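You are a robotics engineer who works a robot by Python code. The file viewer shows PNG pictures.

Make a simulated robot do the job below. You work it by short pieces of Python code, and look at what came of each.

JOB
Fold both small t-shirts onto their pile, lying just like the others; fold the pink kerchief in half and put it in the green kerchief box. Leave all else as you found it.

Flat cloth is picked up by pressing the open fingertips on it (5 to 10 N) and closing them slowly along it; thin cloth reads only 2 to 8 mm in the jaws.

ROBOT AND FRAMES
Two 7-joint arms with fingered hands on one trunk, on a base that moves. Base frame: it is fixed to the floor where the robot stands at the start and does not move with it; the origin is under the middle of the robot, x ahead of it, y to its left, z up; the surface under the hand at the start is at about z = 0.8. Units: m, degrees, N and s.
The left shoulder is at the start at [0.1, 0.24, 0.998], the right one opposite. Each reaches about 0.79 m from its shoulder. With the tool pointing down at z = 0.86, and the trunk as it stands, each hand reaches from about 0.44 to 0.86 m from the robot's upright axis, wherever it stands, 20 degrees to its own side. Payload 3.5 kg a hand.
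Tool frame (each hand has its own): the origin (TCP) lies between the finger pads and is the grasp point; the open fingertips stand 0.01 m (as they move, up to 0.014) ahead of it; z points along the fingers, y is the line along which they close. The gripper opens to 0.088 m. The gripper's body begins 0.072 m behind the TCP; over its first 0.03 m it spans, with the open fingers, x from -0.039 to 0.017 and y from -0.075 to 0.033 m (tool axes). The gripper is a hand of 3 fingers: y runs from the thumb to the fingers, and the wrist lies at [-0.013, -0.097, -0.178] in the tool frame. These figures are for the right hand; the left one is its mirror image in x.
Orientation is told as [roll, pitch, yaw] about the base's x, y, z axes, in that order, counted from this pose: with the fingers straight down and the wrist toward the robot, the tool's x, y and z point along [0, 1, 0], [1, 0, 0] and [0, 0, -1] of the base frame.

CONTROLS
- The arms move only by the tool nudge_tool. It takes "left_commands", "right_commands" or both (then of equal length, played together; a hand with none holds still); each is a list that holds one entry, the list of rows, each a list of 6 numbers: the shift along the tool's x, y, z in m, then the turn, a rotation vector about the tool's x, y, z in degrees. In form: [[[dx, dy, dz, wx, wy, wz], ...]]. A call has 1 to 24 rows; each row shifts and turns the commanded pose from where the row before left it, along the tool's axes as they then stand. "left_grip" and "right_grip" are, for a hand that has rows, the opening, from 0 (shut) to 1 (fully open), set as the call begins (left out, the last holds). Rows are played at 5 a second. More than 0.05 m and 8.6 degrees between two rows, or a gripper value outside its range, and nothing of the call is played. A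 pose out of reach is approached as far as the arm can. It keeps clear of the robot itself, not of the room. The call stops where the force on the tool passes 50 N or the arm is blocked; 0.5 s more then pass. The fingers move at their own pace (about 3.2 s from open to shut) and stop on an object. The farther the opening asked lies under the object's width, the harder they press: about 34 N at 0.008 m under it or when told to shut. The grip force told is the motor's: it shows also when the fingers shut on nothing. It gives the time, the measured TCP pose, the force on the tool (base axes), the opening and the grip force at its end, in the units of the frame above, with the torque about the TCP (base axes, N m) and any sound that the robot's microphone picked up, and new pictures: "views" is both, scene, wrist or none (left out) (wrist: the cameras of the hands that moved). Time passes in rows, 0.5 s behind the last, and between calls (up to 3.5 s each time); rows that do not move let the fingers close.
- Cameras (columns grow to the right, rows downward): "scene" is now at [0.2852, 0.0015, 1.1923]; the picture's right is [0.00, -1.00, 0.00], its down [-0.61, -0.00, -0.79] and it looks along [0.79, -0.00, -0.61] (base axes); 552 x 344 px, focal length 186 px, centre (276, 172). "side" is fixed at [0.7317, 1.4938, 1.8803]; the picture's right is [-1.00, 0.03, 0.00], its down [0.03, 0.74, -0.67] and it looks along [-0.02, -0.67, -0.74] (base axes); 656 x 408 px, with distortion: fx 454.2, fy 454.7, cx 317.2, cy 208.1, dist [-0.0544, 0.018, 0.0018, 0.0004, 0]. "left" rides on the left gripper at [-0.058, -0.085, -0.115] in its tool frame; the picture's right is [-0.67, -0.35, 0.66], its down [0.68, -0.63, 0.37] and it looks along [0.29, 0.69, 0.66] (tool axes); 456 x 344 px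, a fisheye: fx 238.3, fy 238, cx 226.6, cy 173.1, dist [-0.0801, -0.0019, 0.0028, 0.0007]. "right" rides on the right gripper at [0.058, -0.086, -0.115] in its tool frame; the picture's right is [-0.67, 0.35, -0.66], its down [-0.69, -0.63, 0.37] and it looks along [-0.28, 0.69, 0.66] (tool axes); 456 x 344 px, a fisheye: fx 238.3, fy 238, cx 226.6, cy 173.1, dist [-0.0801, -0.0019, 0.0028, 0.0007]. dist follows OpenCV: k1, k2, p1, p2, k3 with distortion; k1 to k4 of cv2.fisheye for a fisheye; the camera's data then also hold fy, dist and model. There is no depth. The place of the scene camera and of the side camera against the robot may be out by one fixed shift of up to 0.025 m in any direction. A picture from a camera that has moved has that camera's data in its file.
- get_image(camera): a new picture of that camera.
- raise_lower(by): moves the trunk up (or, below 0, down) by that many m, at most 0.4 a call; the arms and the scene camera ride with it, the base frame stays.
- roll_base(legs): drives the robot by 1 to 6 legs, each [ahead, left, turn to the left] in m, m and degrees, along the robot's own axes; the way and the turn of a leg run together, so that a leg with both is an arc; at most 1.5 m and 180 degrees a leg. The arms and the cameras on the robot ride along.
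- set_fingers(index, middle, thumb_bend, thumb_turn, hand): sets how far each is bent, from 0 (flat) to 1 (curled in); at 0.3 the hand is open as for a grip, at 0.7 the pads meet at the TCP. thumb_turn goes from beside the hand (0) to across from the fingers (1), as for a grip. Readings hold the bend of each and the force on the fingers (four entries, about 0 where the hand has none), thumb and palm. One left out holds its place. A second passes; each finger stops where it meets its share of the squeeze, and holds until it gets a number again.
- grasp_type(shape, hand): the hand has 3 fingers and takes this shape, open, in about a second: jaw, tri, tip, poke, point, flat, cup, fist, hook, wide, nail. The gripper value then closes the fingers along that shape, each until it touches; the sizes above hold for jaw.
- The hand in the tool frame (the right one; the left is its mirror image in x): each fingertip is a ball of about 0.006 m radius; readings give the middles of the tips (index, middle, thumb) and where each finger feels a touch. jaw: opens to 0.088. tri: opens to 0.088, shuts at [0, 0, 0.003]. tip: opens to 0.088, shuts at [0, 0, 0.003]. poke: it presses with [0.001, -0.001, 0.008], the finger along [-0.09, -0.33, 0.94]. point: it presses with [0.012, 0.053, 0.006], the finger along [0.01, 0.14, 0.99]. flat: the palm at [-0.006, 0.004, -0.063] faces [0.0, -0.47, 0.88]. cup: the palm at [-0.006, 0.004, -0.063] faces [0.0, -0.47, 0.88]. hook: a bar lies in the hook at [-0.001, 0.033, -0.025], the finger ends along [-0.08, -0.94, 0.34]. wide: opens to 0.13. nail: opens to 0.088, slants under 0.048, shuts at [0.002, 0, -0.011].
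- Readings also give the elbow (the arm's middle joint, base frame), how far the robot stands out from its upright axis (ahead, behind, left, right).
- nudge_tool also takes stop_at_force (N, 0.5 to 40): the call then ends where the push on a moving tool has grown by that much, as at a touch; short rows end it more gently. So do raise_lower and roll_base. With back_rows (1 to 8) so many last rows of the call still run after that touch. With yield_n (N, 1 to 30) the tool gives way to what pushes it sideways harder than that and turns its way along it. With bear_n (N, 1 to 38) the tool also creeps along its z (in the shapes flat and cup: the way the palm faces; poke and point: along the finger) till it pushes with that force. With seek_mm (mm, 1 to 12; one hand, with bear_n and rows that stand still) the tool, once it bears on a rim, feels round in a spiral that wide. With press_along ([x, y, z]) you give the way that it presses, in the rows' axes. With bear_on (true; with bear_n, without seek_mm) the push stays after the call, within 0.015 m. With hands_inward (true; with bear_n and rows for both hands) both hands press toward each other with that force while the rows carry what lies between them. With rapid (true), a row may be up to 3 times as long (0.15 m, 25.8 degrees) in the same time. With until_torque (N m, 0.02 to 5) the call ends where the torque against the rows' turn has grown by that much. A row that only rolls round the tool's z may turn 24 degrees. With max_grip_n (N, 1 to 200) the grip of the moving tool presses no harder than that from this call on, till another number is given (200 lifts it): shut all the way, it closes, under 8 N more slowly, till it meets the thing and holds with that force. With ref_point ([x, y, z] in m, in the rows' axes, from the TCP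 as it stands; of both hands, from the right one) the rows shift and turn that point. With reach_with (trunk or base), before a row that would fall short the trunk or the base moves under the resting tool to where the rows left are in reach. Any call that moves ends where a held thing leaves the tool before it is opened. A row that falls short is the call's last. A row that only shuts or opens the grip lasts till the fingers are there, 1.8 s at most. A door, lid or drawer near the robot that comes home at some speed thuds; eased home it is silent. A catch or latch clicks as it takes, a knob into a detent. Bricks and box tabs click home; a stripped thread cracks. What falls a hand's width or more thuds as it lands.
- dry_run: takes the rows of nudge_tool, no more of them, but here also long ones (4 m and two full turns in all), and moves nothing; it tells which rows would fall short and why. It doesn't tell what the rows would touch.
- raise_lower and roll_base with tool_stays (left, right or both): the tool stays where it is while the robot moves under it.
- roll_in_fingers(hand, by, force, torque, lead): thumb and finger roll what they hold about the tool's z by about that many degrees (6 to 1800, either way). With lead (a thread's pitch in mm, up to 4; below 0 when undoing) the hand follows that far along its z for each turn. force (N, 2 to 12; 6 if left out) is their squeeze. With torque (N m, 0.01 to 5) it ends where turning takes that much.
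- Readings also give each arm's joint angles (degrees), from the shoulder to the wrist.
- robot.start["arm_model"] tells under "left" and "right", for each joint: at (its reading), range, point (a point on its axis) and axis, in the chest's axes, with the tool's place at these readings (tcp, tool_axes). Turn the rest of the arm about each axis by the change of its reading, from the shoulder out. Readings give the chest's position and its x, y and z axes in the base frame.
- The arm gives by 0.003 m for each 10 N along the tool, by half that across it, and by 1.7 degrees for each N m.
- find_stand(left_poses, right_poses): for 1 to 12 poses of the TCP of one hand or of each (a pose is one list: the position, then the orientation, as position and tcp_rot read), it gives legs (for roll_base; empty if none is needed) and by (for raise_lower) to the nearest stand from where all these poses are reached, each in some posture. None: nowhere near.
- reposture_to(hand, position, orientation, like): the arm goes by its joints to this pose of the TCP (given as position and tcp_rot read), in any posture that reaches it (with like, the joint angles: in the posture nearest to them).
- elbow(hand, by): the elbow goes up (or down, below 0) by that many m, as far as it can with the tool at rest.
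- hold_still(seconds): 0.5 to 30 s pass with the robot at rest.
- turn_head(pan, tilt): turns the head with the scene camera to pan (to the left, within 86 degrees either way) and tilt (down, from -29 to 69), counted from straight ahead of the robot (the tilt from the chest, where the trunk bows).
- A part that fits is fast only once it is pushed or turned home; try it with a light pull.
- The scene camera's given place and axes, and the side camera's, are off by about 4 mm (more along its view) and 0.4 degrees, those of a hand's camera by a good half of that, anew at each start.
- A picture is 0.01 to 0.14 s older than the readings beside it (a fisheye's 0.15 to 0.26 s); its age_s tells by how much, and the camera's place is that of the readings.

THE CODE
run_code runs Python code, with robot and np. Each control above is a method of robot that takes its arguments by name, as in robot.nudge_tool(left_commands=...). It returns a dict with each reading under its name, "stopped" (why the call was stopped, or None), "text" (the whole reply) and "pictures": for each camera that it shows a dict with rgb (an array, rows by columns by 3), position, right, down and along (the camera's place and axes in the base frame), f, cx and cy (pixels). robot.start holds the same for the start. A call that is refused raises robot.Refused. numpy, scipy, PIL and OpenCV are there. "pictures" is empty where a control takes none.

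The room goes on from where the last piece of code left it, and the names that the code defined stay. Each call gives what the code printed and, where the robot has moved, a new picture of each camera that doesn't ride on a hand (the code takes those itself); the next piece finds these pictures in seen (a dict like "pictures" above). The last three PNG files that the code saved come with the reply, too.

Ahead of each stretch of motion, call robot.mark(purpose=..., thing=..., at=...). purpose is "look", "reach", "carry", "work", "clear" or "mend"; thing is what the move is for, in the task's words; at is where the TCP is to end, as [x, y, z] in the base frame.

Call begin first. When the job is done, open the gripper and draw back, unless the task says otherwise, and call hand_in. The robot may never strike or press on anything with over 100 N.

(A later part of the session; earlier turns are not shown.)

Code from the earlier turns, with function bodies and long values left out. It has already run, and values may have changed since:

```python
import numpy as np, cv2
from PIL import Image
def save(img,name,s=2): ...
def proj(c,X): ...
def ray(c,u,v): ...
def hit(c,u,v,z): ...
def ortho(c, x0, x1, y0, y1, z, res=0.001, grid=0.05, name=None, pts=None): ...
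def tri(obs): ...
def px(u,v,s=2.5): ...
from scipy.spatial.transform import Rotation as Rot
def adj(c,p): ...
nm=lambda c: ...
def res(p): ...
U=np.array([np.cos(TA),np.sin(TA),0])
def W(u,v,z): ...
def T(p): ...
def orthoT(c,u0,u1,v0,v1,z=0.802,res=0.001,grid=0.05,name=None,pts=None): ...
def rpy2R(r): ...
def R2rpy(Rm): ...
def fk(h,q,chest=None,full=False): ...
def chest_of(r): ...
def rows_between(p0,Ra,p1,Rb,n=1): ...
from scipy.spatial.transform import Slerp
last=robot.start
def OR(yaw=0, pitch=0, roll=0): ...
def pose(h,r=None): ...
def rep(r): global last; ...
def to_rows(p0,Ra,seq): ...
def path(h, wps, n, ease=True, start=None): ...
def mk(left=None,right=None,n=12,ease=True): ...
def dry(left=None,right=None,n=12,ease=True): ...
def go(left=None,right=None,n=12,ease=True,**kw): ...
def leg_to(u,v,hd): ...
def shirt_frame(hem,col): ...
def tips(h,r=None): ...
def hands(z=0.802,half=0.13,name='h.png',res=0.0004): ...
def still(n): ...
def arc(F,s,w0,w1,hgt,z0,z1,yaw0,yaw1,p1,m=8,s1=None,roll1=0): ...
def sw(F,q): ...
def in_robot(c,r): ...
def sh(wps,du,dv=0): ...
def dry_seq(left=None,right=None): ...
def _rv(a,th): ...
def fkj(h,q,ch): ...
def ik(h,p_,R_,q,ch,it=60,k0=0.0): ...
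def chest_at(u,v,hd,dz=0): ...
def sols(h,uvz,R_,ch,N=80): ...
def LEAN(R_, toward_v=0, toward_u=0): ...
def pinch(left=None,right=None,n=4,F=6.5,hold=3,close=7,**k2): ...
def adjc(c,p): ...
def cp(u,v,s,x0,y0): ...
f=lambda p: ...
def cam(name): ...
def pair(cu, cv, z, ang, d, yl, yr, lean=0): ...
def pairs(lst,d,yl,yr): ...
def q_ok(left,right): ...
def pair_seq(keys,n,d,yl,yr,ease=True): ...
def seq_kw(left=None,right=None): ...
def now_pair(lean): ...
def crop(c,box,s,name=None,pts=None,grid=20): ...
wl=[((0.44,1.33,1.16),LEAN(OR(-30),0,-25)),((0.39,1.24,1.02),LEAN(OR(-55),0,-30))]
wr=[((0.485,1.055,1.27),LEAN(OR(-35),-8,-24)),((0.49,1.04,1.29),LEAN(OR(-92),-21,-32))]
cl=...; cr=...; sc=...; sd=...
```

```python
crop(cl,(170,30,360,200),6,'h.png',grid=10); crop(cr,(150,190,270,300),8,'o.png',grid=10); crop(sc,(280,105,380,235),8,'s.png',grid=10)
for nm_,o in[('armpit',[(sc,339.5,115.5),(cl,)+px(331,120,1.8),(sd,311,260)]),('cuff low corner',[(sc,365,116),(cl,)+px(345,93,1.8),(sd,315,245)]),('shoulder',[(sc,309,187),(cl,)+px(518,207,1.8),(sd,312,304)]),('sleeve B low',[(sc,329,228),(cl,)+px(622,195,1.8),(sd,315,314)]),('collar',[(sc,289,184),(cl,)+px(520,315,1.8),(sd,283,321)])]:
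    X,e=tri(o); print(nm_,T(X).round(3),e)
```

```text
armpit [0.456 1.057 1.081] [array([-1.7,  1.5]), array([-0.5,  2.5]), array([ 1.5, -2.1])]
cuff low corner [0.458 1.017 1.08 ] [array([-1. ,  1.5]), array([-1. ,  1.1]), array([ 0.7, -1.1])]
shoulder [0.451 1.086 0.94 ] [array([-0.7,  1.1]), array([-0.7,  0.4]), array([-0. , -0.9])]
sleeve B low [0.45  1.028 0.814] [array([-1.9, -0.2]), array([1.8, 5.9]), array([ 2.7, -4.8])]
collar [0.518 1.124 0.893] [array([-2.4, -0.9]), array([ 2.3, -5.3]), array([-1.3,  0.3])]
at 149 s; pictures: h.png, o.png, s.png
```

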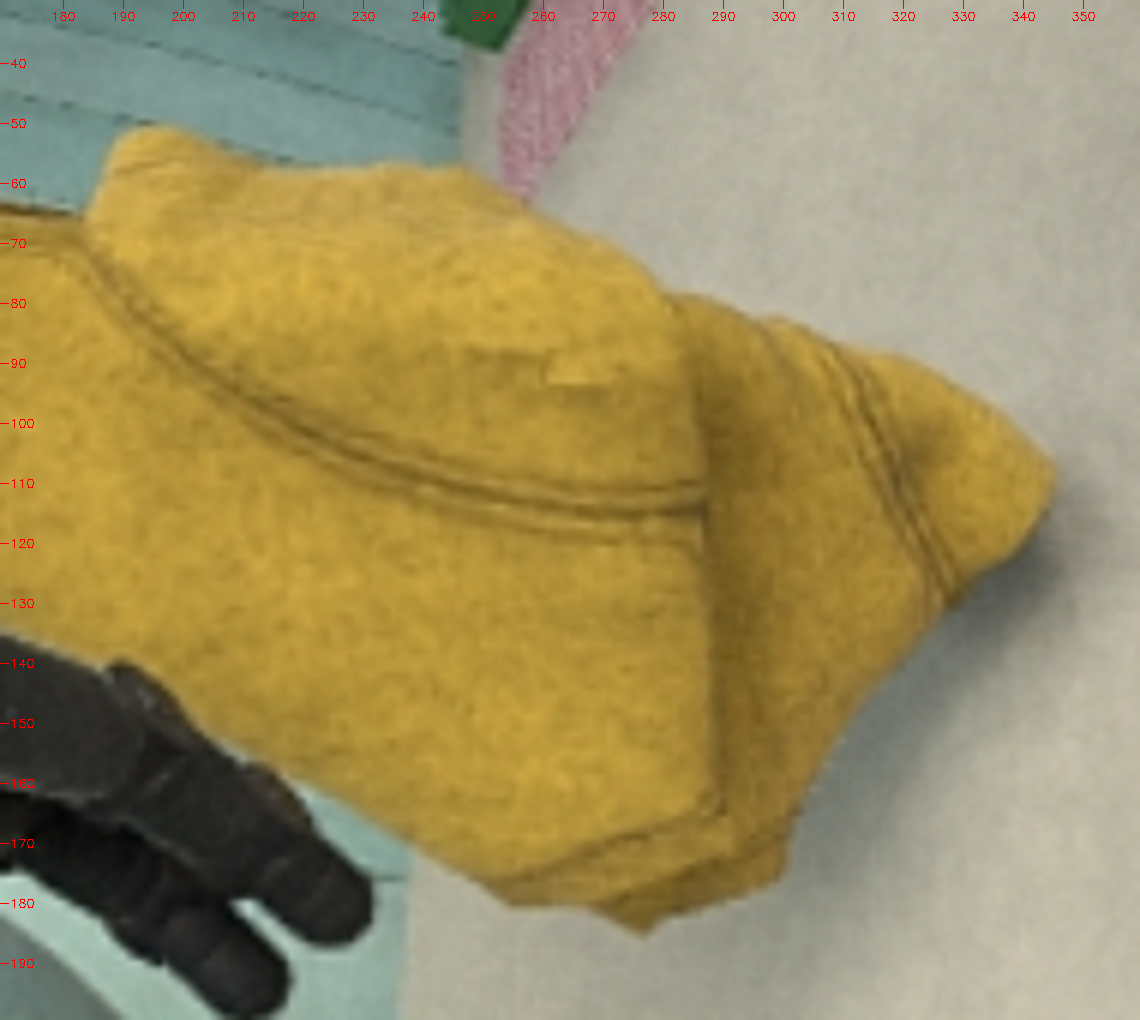

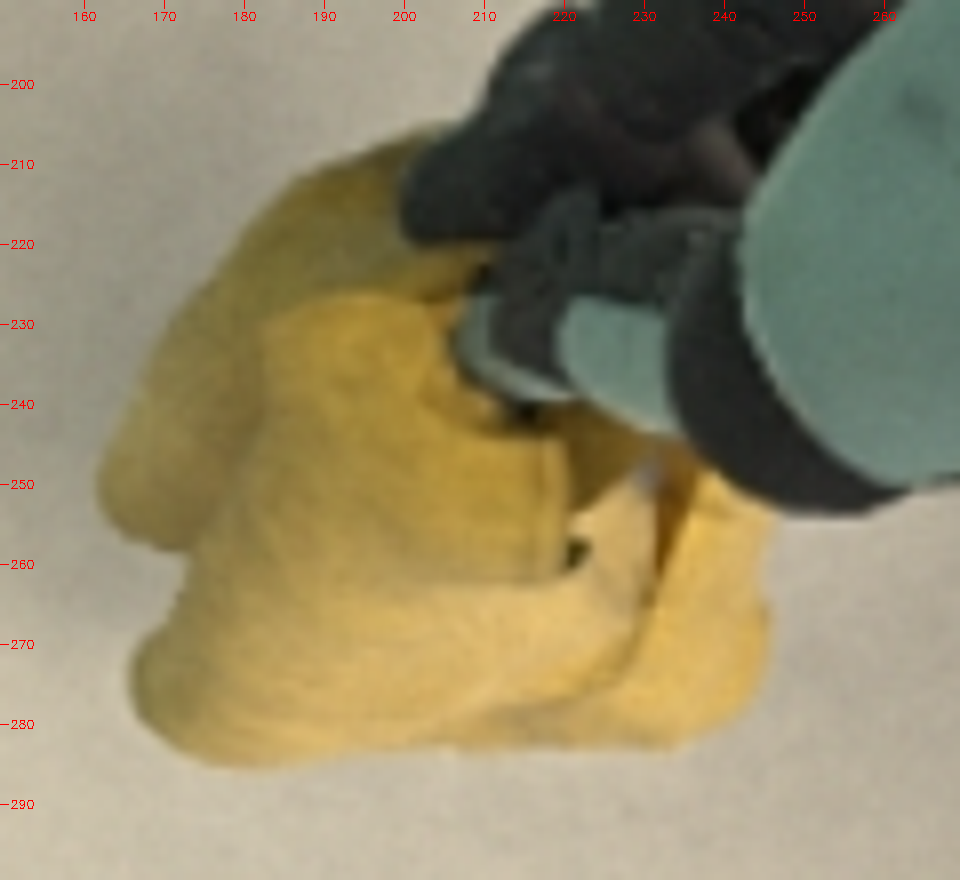

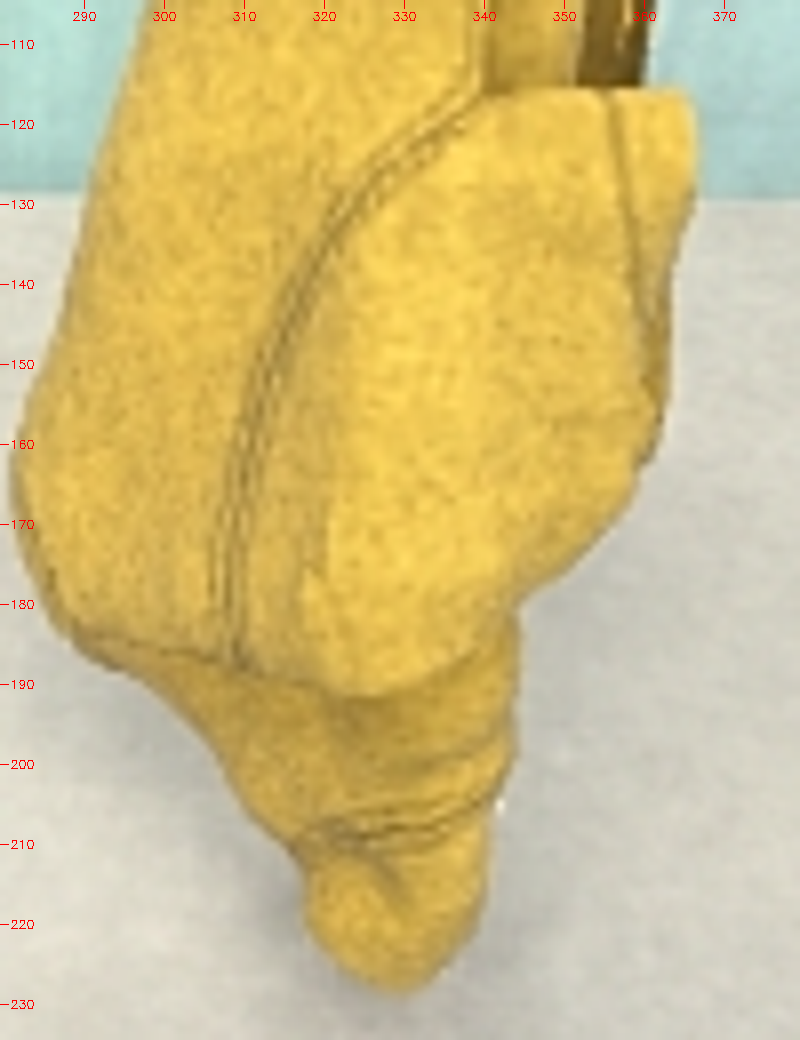

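```python
def q_path(h,uvz,R1,n=3):
    p0=T(pose(h)[0]); p1=np.array(uvz); Rm=Slerp([0,1],Rot.from_matrix([pose(h)[1],R1]))(np.arange(1,n+1)/n).as_matrix()
    return [(tuple(p0+(p1-p0)*(i+1)/n),Rm[i]) for i in range(n)]
for z in(1.36,1.33):
  for yaw in(-92,-115,-135):
    out=[]
    for lu,lv in((-45,-20),(-55,-20),(-45,-35),(-60,-35),(-35,-40)):
        ok,t=q_ok(None,q_path('right',(0.49,1.04,z),LEAN(OR(yaw),lv,lu))); out.append((lu,lv) if ok else t[44:62])
    print(z,yaw,out)
# left hand to the cuff from the right, closing along u
for yaw,lv,lu in((0,-30,0),(0,-45,0),(0,-60,0),(15,-45,0),(-15,-45,0),(-20,-60,0)):
    Rg=LEAN(OR(yaw),lv,lu); g=np.array([0.45,1.015,0.99]); zt=T(Rg[:,2])
    print(yaw,lv,q_ok([((0.36,1.12,0.97),LEAN(OR(-25),lv/2,-10)),(tuple(g-0.06*zt+[-0.03,0,0]),Rg),(tuple(g),Rg)],None))
```

```text
1.36 -92 [(-45, -20), (-55, -20), (-45, -35), (-60, -35), ': the arm is stret']
1.36 -115 [': the arm is stret', (-55, -20), ': the arm is stret', (-60, -35), 'w 1: the arm is st']
1.36 -135 ['w 1: the arm is st', ': the arm is stret', 'w 1: the arm is st', (-60, -35), 'w 1: the arm is st']
1.33 -92 [(-45, -20), (-55, -20), (-45, -35), (-60, -35), (-35, -40)]
1.33 -115 ['he arm is stretche', (-55, -20), (-45, -35), (-60, -35), ': the arm is stret']
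1.33 -135 [': the arm is stret', (-55, -20), ': the arm is stret', (-60, -35), 'w 1: the arm is st']
0 -30 (False, "left hand would fall short: row 2, 3 (row 2: the arm would meet the robot's body; short by 0.059 m and 10.0 de")
0 -45 (False, "left hand would fall short: row 2, 3 (row 2: the arm would meet the robot's body; short by 0.088 m and 17.0 de")
0 -60 (False, "left hand would fall short: row 2, 3 (row 2: the arm would meet the robot's body; short by 0.114 m and 24.0 de")
15 -45 (False, "left hand would fall short: row 2, 3 (row 2: the arm would meet the robot's body; short by 0.094 m and 24.0 de")
-15 -45 (False, "left hand would fall short: row 2, 3 (row 2: the arm would meet the robot's body; short by 0.084 m and 12.0 de")
-20 -60 (False, "left hand would fall short: row 2, 3 (row 2: the arm would meet the robot's body; short by 0.11 m and 20.0 deg")
at 149 s; pictures: scene, side
```

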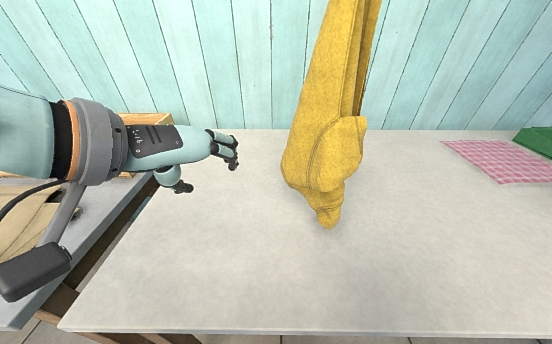

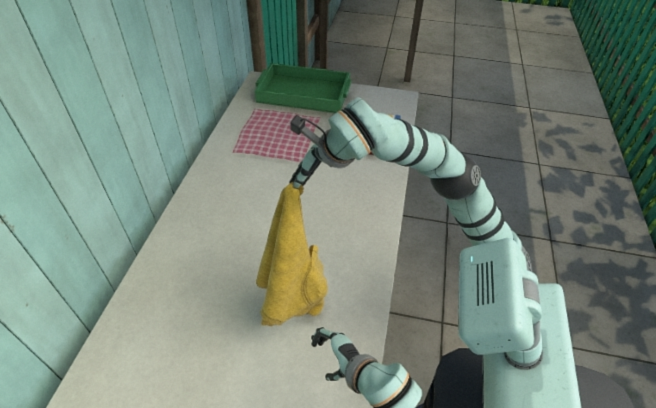

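```python
for cu,cv,cz,pt in((0.54,1.21,1.27,-30),(0.56,1.22,1.26,-35),(0.53,1.23,1.27,-30)):
  Rq=q_path('right',(cu,cv,cz),OR(0,pt),3)
  for yaw,lv in((0,-30),(0,-45),(20,-45),(20,-60)):
    Rg=LEAN(OR(yaw),lv,0); g=np.array([cu-0.04,cv-0.025,cz-0.31]); zt=T(Rg[:,2])
    Lq=[((0.37,1.2,0.99),LEAN(OR(-35),lv/3,-20)),((0.385,1.15,0.98),LEAN(OR(-15),lv*2/3,-10)),(tuple(g-0.06*zt+[-0.03,0,0]),Rg),(tuple(g),Rg)]
    print(cu,cv,yaw,lv,q_ok(Lq,Rq+Rq[-1:]))
```

```text
0.54 1.21 0 -30 (True, 'every row is in reach')
0.54 1.21 0 -45 (True, 'every row is in reach')
0.54 1.21 20 -45 (False, "left hand would fall short: row 3 (row 3: the arm would meet the robot's body; short by 0.006 m and 2.0 degree")
0.54 1.21 20 -60 (False, "left hand would fall short: row 3, 4 (row 3: the arm would meet the robot's body; short by 0.033 m and 13.0 de")
0.56 1.22 0 -30 (True, 'every row is in reach')
0.56 1.22 0 -45 (True, 'every row is in reach')
0.56 1.22 20 -45 (True, 'every row is in reach')
0.56 1.22 20 -60 (False, "left hand would fall short: row 3, 4 (row 3: the arm would meet the robot's body; short by 0.038 m and 13.0 de")
0.53 1.23 0 -30 (True, 'every row is in reach')
0.53 1.23 0 -45 (True, 'every row is in reach')
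0.53 1.23 20 -45 (True, 'every row is in reach')
0.53 1.23 20 -60 (False, "left hand would fall short: row 3, 4 (row 3: the arm would meet the robot's body; short by 0.022 m and 10.0 de")
at 149 s; pictures: scene, side
```

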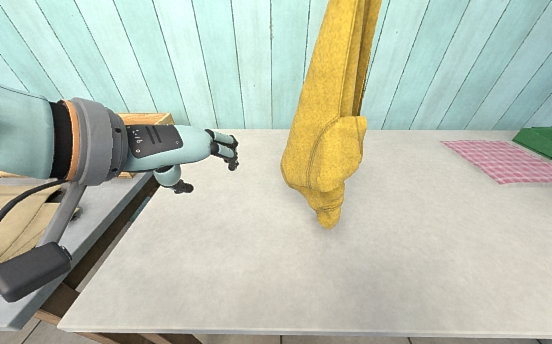

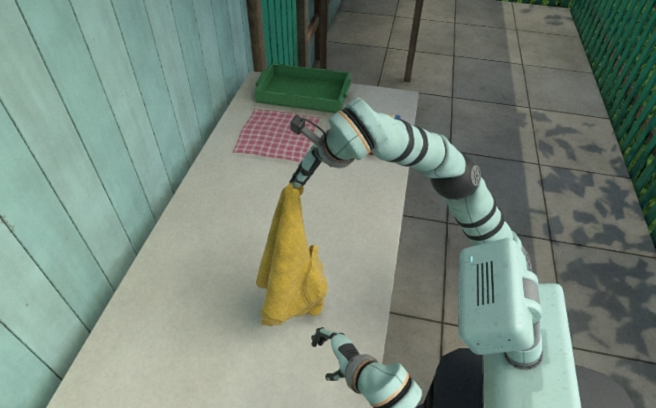

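```python
wl=[((0.365,1.19,1.0),LEAN(OR(-35),-15,-20),3),((0.385,1.13,0.995),LEAN(OR(-15),-30,-10),6),((0.45,1.11,1.0),LEAN(OR(0),-42,0),10)]
for yaw,z in((-30,1.285),(-15,1.285),(-15,1.275),(0,1.27)):
    wr=[((0.52,1.09,1.285),LEAN(OR(-60),-14,-34),4),((0.555,1.22,z),LEAN(OR(yaw),0,-36),10)]
    ok=dry(wl,wr,18)
    if ok: break
print(yaw,z)
if ok:
    r=go(wl,wr,18)
    print(last['right_fingertips'])
    sc=cam('scene'); sd=cam('side'); cl,cr=cam('left'),cam('right')
    crop(sc,(160,0,380,250),4.5,'s.png'); crop(sd,(180,200,400,400),5,'o.png'); save(np.hstack([cl['rgb'],cr['rgb']]),'h.png',1.8)
```

```text
right hand would fall short: row 15, 16, 17, 18 (row 15: the arm would meet the robot's body; short by 0.003 m and 1.0 degrees; the last pose is in reach with the trunk moved by 0.05 m; with reach_with the robot looks for a place from which the rows are in reach)
every row is in reach
-15 1.285
t 154.2 stopped: None
  left uvz [0.45   1.1098 1.    ] rpy [42.   0.1  0. ] F [-3.4, -0.7, 0.3] w 0.0524 gf 0.1 ff [0.0, 0.1, 0.0, 0.1, 0.0, 0.0] q [145.2, 13.0, -94.9, 67.5, 134.4, -137.0, 111.1] elb [0.27 1.27 1.17]
  right uvz [0.556  1.22   1.2854] rpy [ 10.6 -34.4 -18.6] F [1.2, -1.0, -2.7] w 0.0 gf 33.8 ff [0.0, 0.1, 0.0, 0.0, 0.0, 0.0] q [160.1, 20.9, -95.2, 39.5, -132.7, 93.1, -138.3] elb [0.22 1.03 1.24]
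  base uv [-0.1011  1.162 ] head 0.4 chest [-0.024  1.164  1.004] [-0.096, 0.359]
  > left joints allow a turn about the tool's z of: [90.0, 0.0]
  > right joints allow a turn about the tool's z of: [0.0, -40.0]
[[0.0046, -0.005, 0.0017], [-0.0098, 0.0066, 0.0063], [-0.0062, -0.0023, 0.0011]]
at 156 s; pictures: scene, side, s.png, o.png, h.png
```

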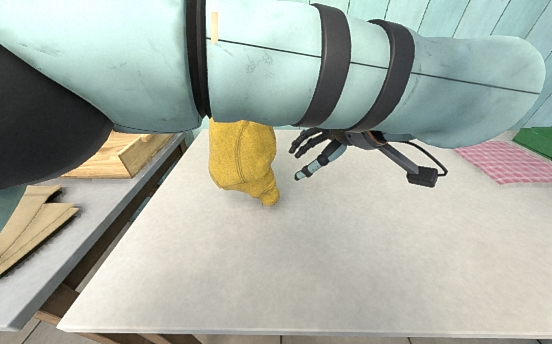

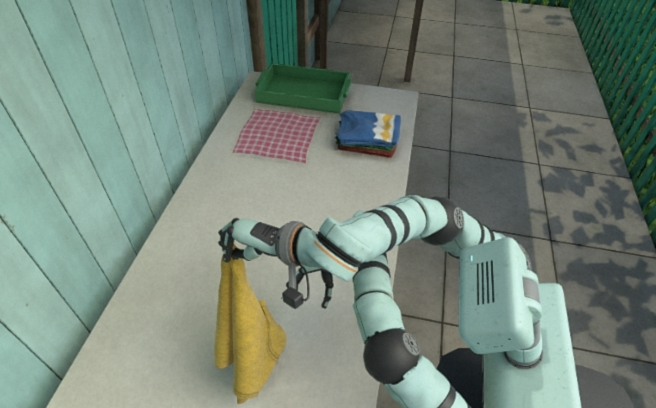

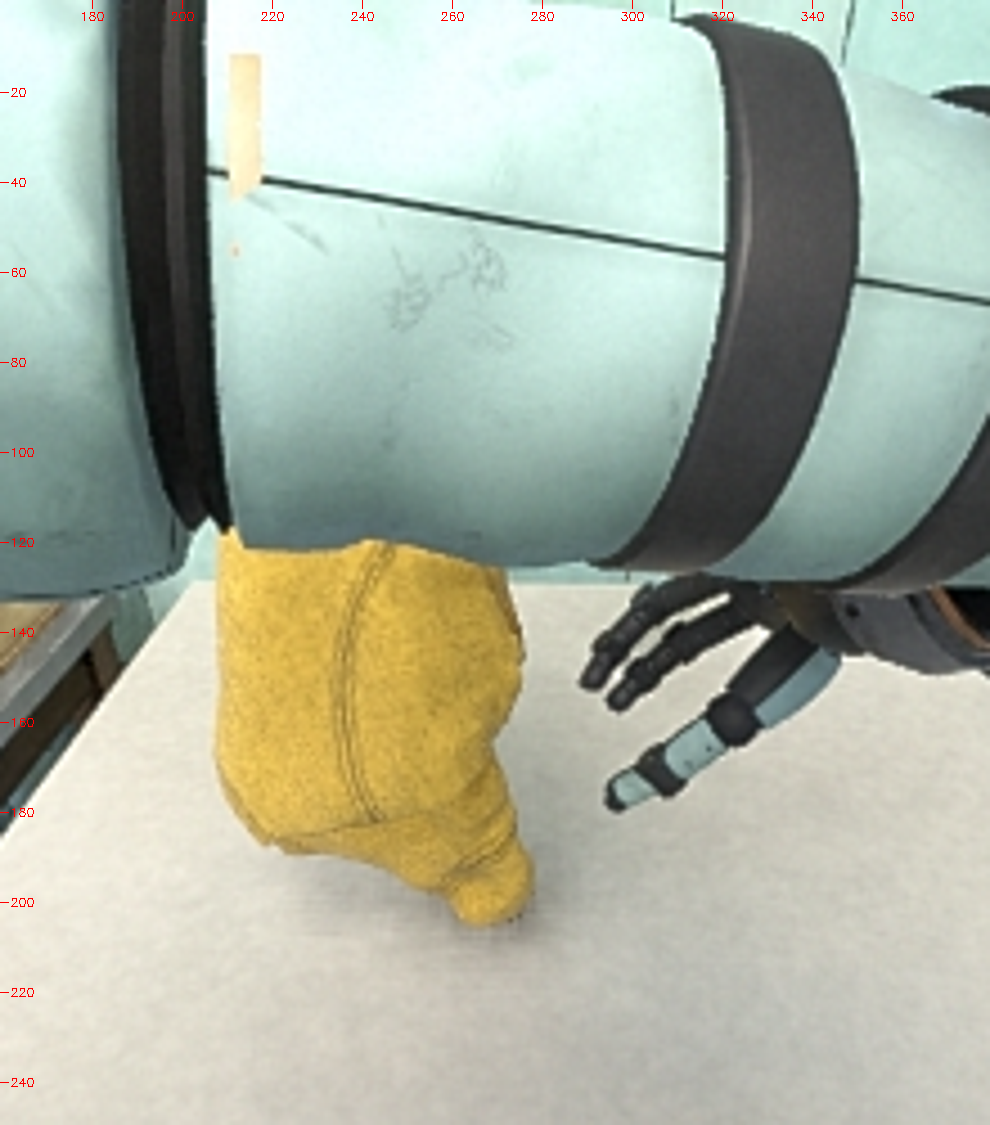

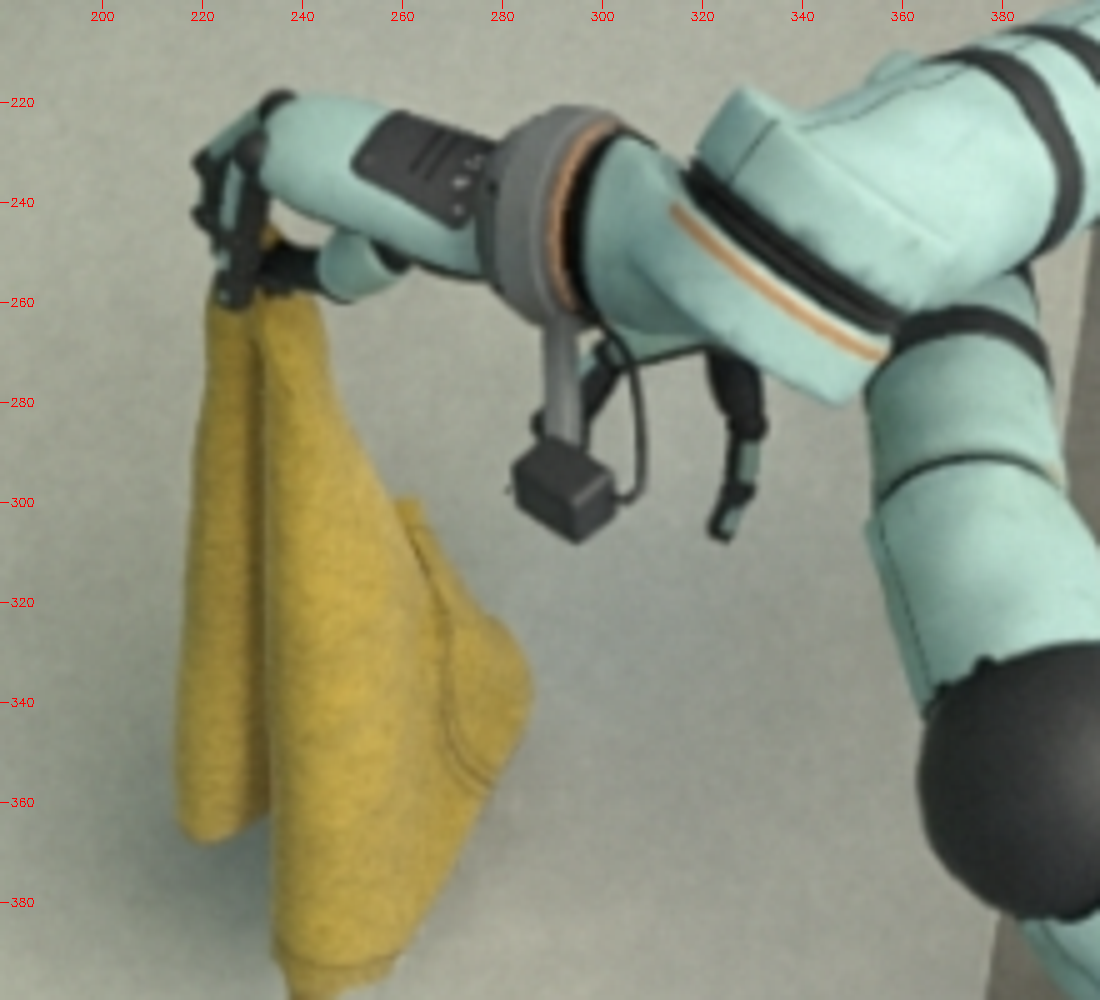

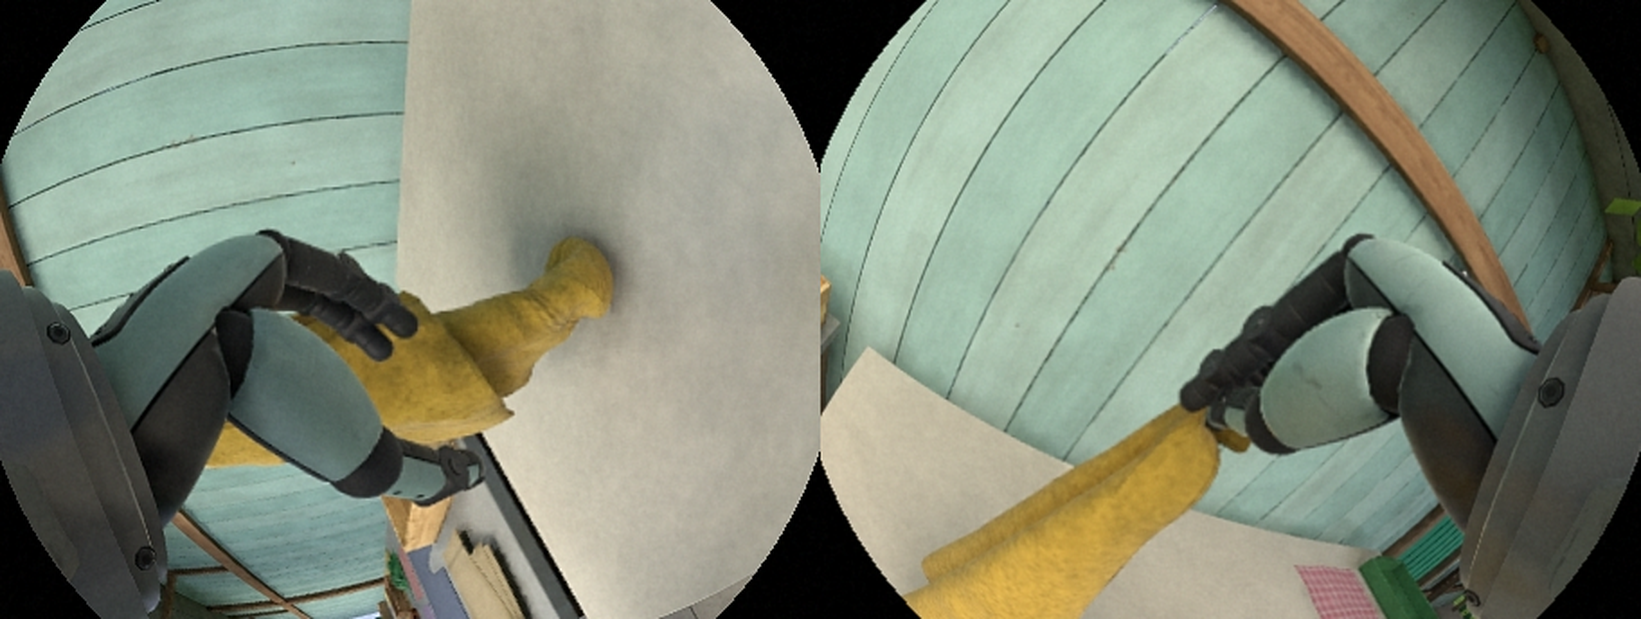

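```python
a=crop(cl,(150,120,350,260),7,grid=10); Image.fromarray((255*(a/255.)**0.75).astype(np.uint8)).save('h.png')
crop(sc,(205,115,315,210),9,'s.png',grid=10)
for nm_,o in[('shoulder',[(sc,243,182),(sd,277,356)]),('tip?',[(sc,270,163),(cl,)+px(405,292,1.8)]),('tip?',[(sc,276,146),(cl,)+px(405,292,1.8)]),('B low',[(sc,268,205),(cl,)+px(612,280,1.8)])]:
    X,e=tri(o); print(nm_,T(X).round(3),e)
for u in(0.46,0.48,0.50,0.52,0.54):
    def hu(c,a,b):
        d=ray(c,a,b); return T(c['position']+d*(u-c['position']@U)/(d@U)).round(3)
    print(u,[hu(sc,a,b) for a,b in((272,127),(276,146),(270,163),(262,175))],hu(cl,*px(405,292,1.8)),hu(sd,286,338))
```

```text
shoulder [0.499 1.221 0.914] [array([ 0.4, -0.4]), array([0.2, 0.5])]
tip? [0.546 1.157 0.953] [array([ 2.2, -7.5]), array([14.6,  6.9])]
tip? [0.555 1.149 0.97 ] [array([-0.2,  1.1]), array([-2.3, -0.8])]
B low [0.549 1.172 0.781] [array([-0.1, -0.1]), array([ 0.2, -0.1])]
0.46 [array([0.46 , 1.154, 1.063]), array([0.46 , 1.148, 1.029]), array([0.46 , 1.159, 0.994]), array([0.46 , 1.174, 0.966])] [0.46  1.07  1.007] [0.46  1.256 1.09 ]
0.48 [array([0.48 , 1.155, 1.054]), array([0.48 , 1.148, 1.017]), array([0.48 , 1.16 , 0.979]), array([0.48 , 1.177, 0.949])] [0.48  1.087 0.999] [0.48  1.205 0.98 ]
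0.5 [array([0.5  , 1.155, 1.045]), array([0.5  , 1.148, 1.006]), array([0.5  , 1.161, 0.965]), array([0.5  , 1.179, 0.933])] [0.5   1.104 0.99 ] [0.5   1.154 0.871]
0.52 [array([0.52 , 1.156, 1.036]), array([0.52 , 1.148, 0.994]), array([0.52 , 1.162, 0.951]), array([0.52 , 1.181, 0.917])] [0.52  1.121 0.982] [0.52  1.103 0.761]
0.54 [array([0.54 , 1.157, 1.026]), array([0.54 , 1.149, 0.982]), array([0.54 , 1.163, 0.936]), array([0.54 , 1.183, 0.9  ])] [0.54  1.138 0.974] [0.54  1.052 0.652]
at 156 s; pictures: h.png, s.png
```

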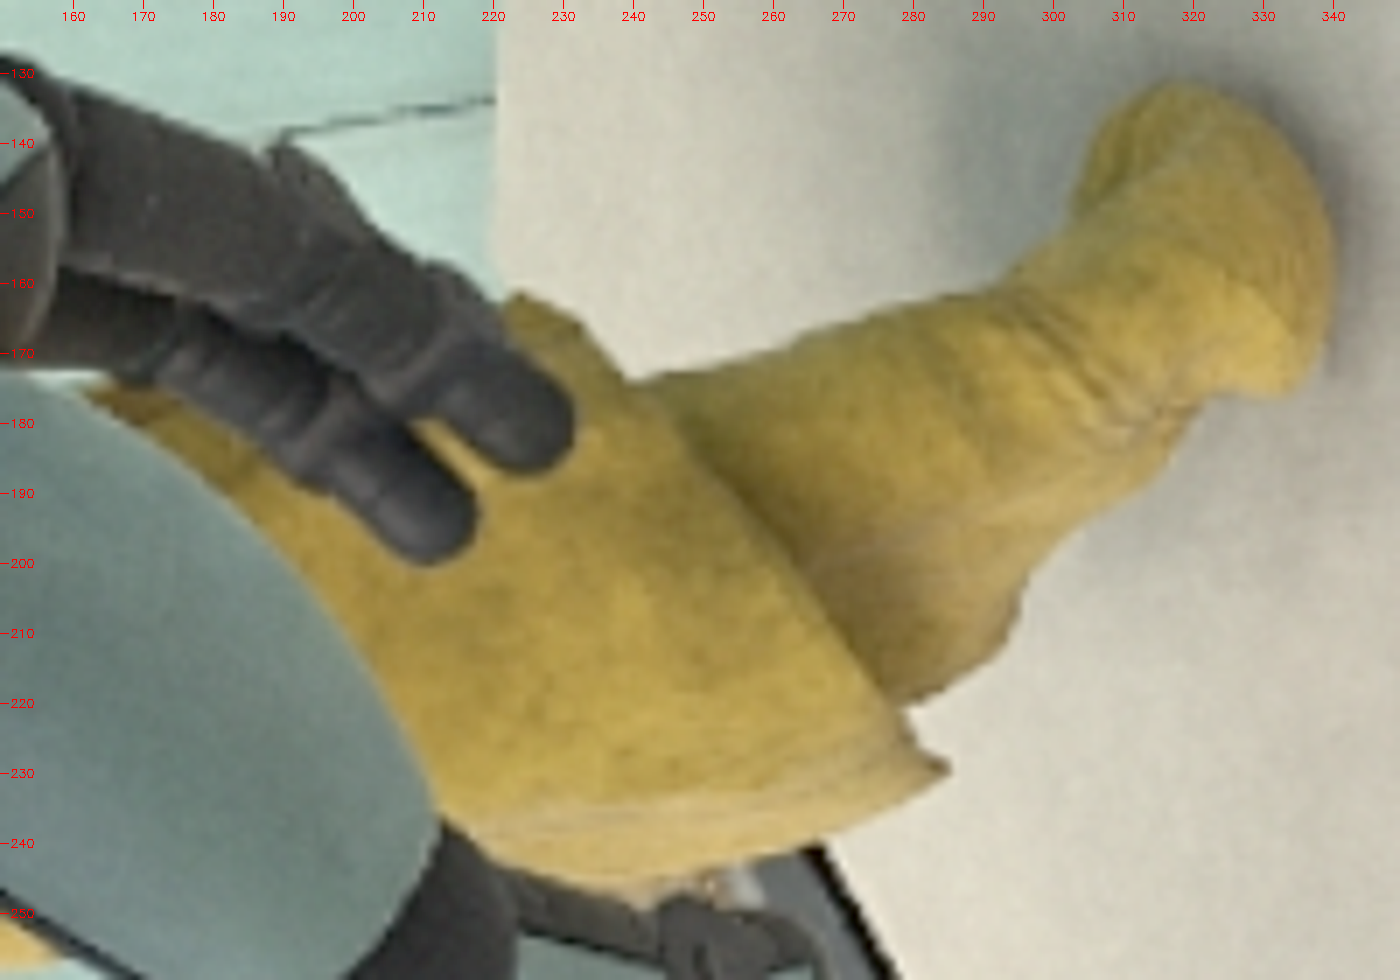

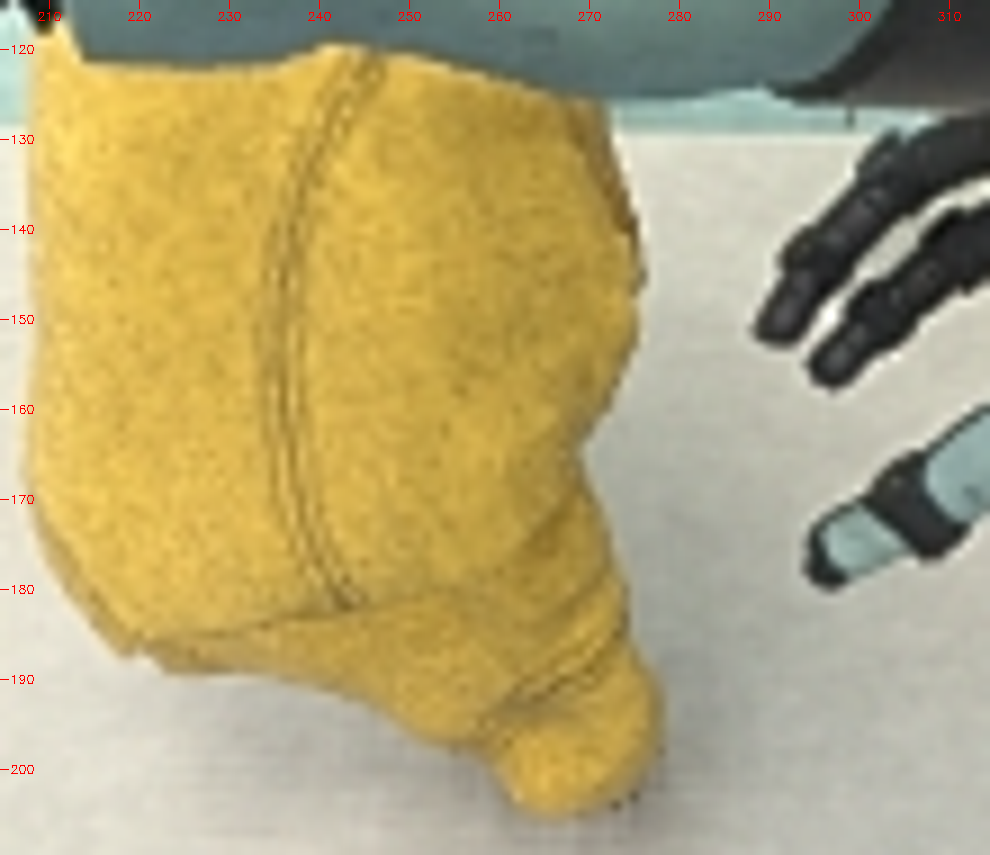

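```python
Rg=LEAN(OR(5),-45,0)
wl=[((0.527,1.112,1.0),Rg)]
ok,t=q_ok(wl+[((0.527,1.162,0.975),Rg)],None); print(t)
if ok:
    kw=mk(wl,None,6); kw['right_commands']=still(6)
    r=rep(robot.nudge_tool(**kw,left_grip=0.95,max_grip_n=14))
    print(last['right_fingertips'])
    cl0=cl; sc=cam('scene'); sd=cam('side'); cl,cr=cam('left'),cam('right')
    a=crop(cl,(120,120,380,330),5,grid=10,pts=[W(0.555,1.149,0.967)]); Image.fromarray((255*(a/255.)**0.75).astype(np.uint8)).save('h.png')
    crop(sc,(205,105,325,210),8,'s.png',grid=10); crop(sd,(200,220,360,400),5,'o.png')
```

```text
left hand would fall short: row 1, 2 (row 1: the arm would meet the robot's body; short by 0.068 m and 5.0 deg
at 156 s; pictures: scene, side
```

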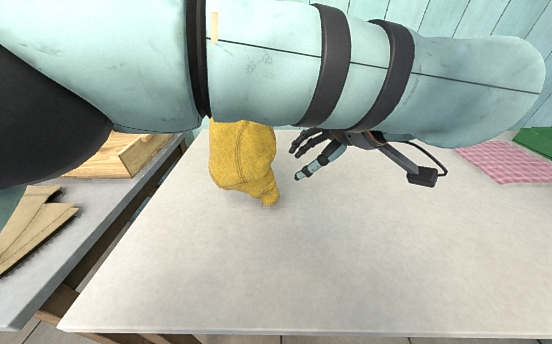

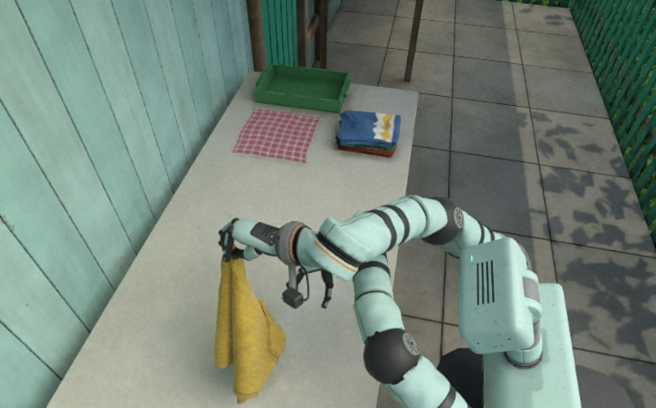

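```python
for yaw,lv,lu in((0,-42,0),(0,-35,0),(0,-28,0),(-8,-42,0),(0,-42,-10),(0,-35,-10),(5,-25,0)):
    Rg=LEAN(OR(yaw),lv,lu)
    print(yaw,lv,lu,q_ok([((0.49,1.115,0.99),Rg),((0.527,1.122,0.985),Rg),((0.527,1.162,0.975),Rg)],None))
```

```text
0 -42 0 (True, 'every row is in reach')
0 -35 0 (True, 'every row is in reach')
0 -28 0 (True, 'every row is in reach')
-8 -42 0 (True, 'every row is in reach')
0 -42 -10 (True, 'every row is in reach')
0 -35 -10 (True, 'every row is in reach')
5 -25 0 (True, 'every row is in reach')
at 156 s; pictures: scene, side
```

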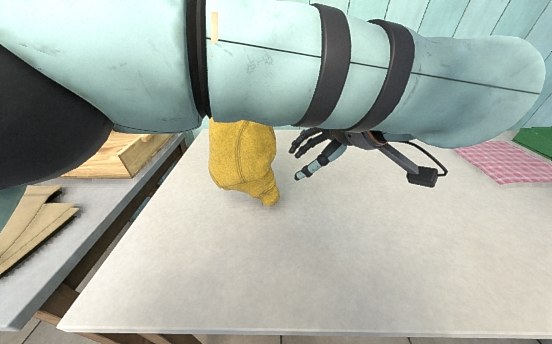

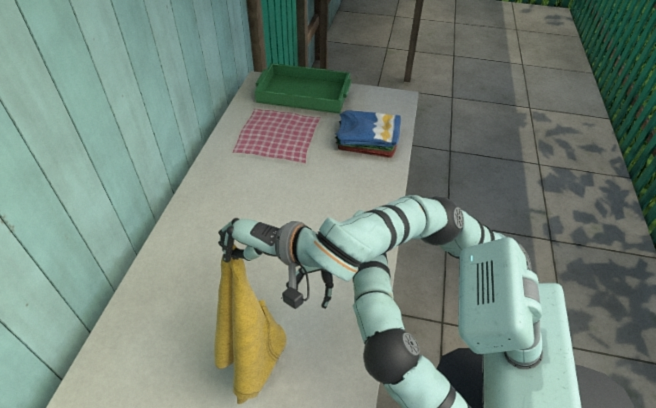

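```python
Rg=LEAN(OR(0),-42,0)
wl=[((0.49,1.113,0.99),Rg),((0.527,1.122,0.985),Rg)]
if dry(wl,None,6):
    kw=mk(wl,None,6); kw['right_commands']=still(6)
    r=rep(robot.nudge_tool(**kw,left_grip=0.95,max_grip_n=14))
    print(last['right_fingertips'])
    cl0=cl; sc=cam('scene'); sd=cam('side'); cl,cr=cam('left'),cam('right')
    a=crop(cl,(120,120,380,330),5,grid=10,pts=[W(0.555,1.149,0.967)]); Image.fromarray((255*(a/255.)**0.75).astype(np.uint8)).save('h.png')
    crop(sc,(205,105,325,210),8,'s.png',grid=10); crop(sd,(200,220,360,400),5,'o.png')
```

```text
every row is in reach
t 157.8 stopped: None
  left uvz [0.528  1.1217 0.986 ] rpy [42.  -0.3 -0. ] F [-4.3, -0.2, 0.0] w 0.0796 gf 0.0 ff [0.0, 0.1, 0.0, 0.1, 0.0, 0.0] q [126.6, 7.0, -69.7, 48.4, 103.0, -146.5, 98.0] elb [0.3  1.27 1.08]
  right uvz [0.5558 1.2196 1.2858] rpy [ 10.5 -34.5 -18.6] F [0.1, 0.2, -2.7] w 0.0 gf 14.1 ff [0.0, 0.0, 0.1, 0.0, 0.0, 0.1] q [160.2, 20.9, -95.2, 39.5, -132.7, 93.1, -138.4] elb [0.22 1.03 1.24]
  base uv [-0.1011  1.162 ] head 0.4 chest [-0.023  1.164  1.003] [-0.096, 0.359]
  > left joints allow a turn about the tool's z of: [50.0, 0.0]
  > right joints allow a turn about the tool's z of: [0.0, -40.0]
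[[0.0034, -0.0065, 0.0003], [-0.0112, 0.007, 0.0067], [-0.009, -0.003, 0.0008]]
at 158 s; pictures: scene, side, h.png, s.png, o.png
```

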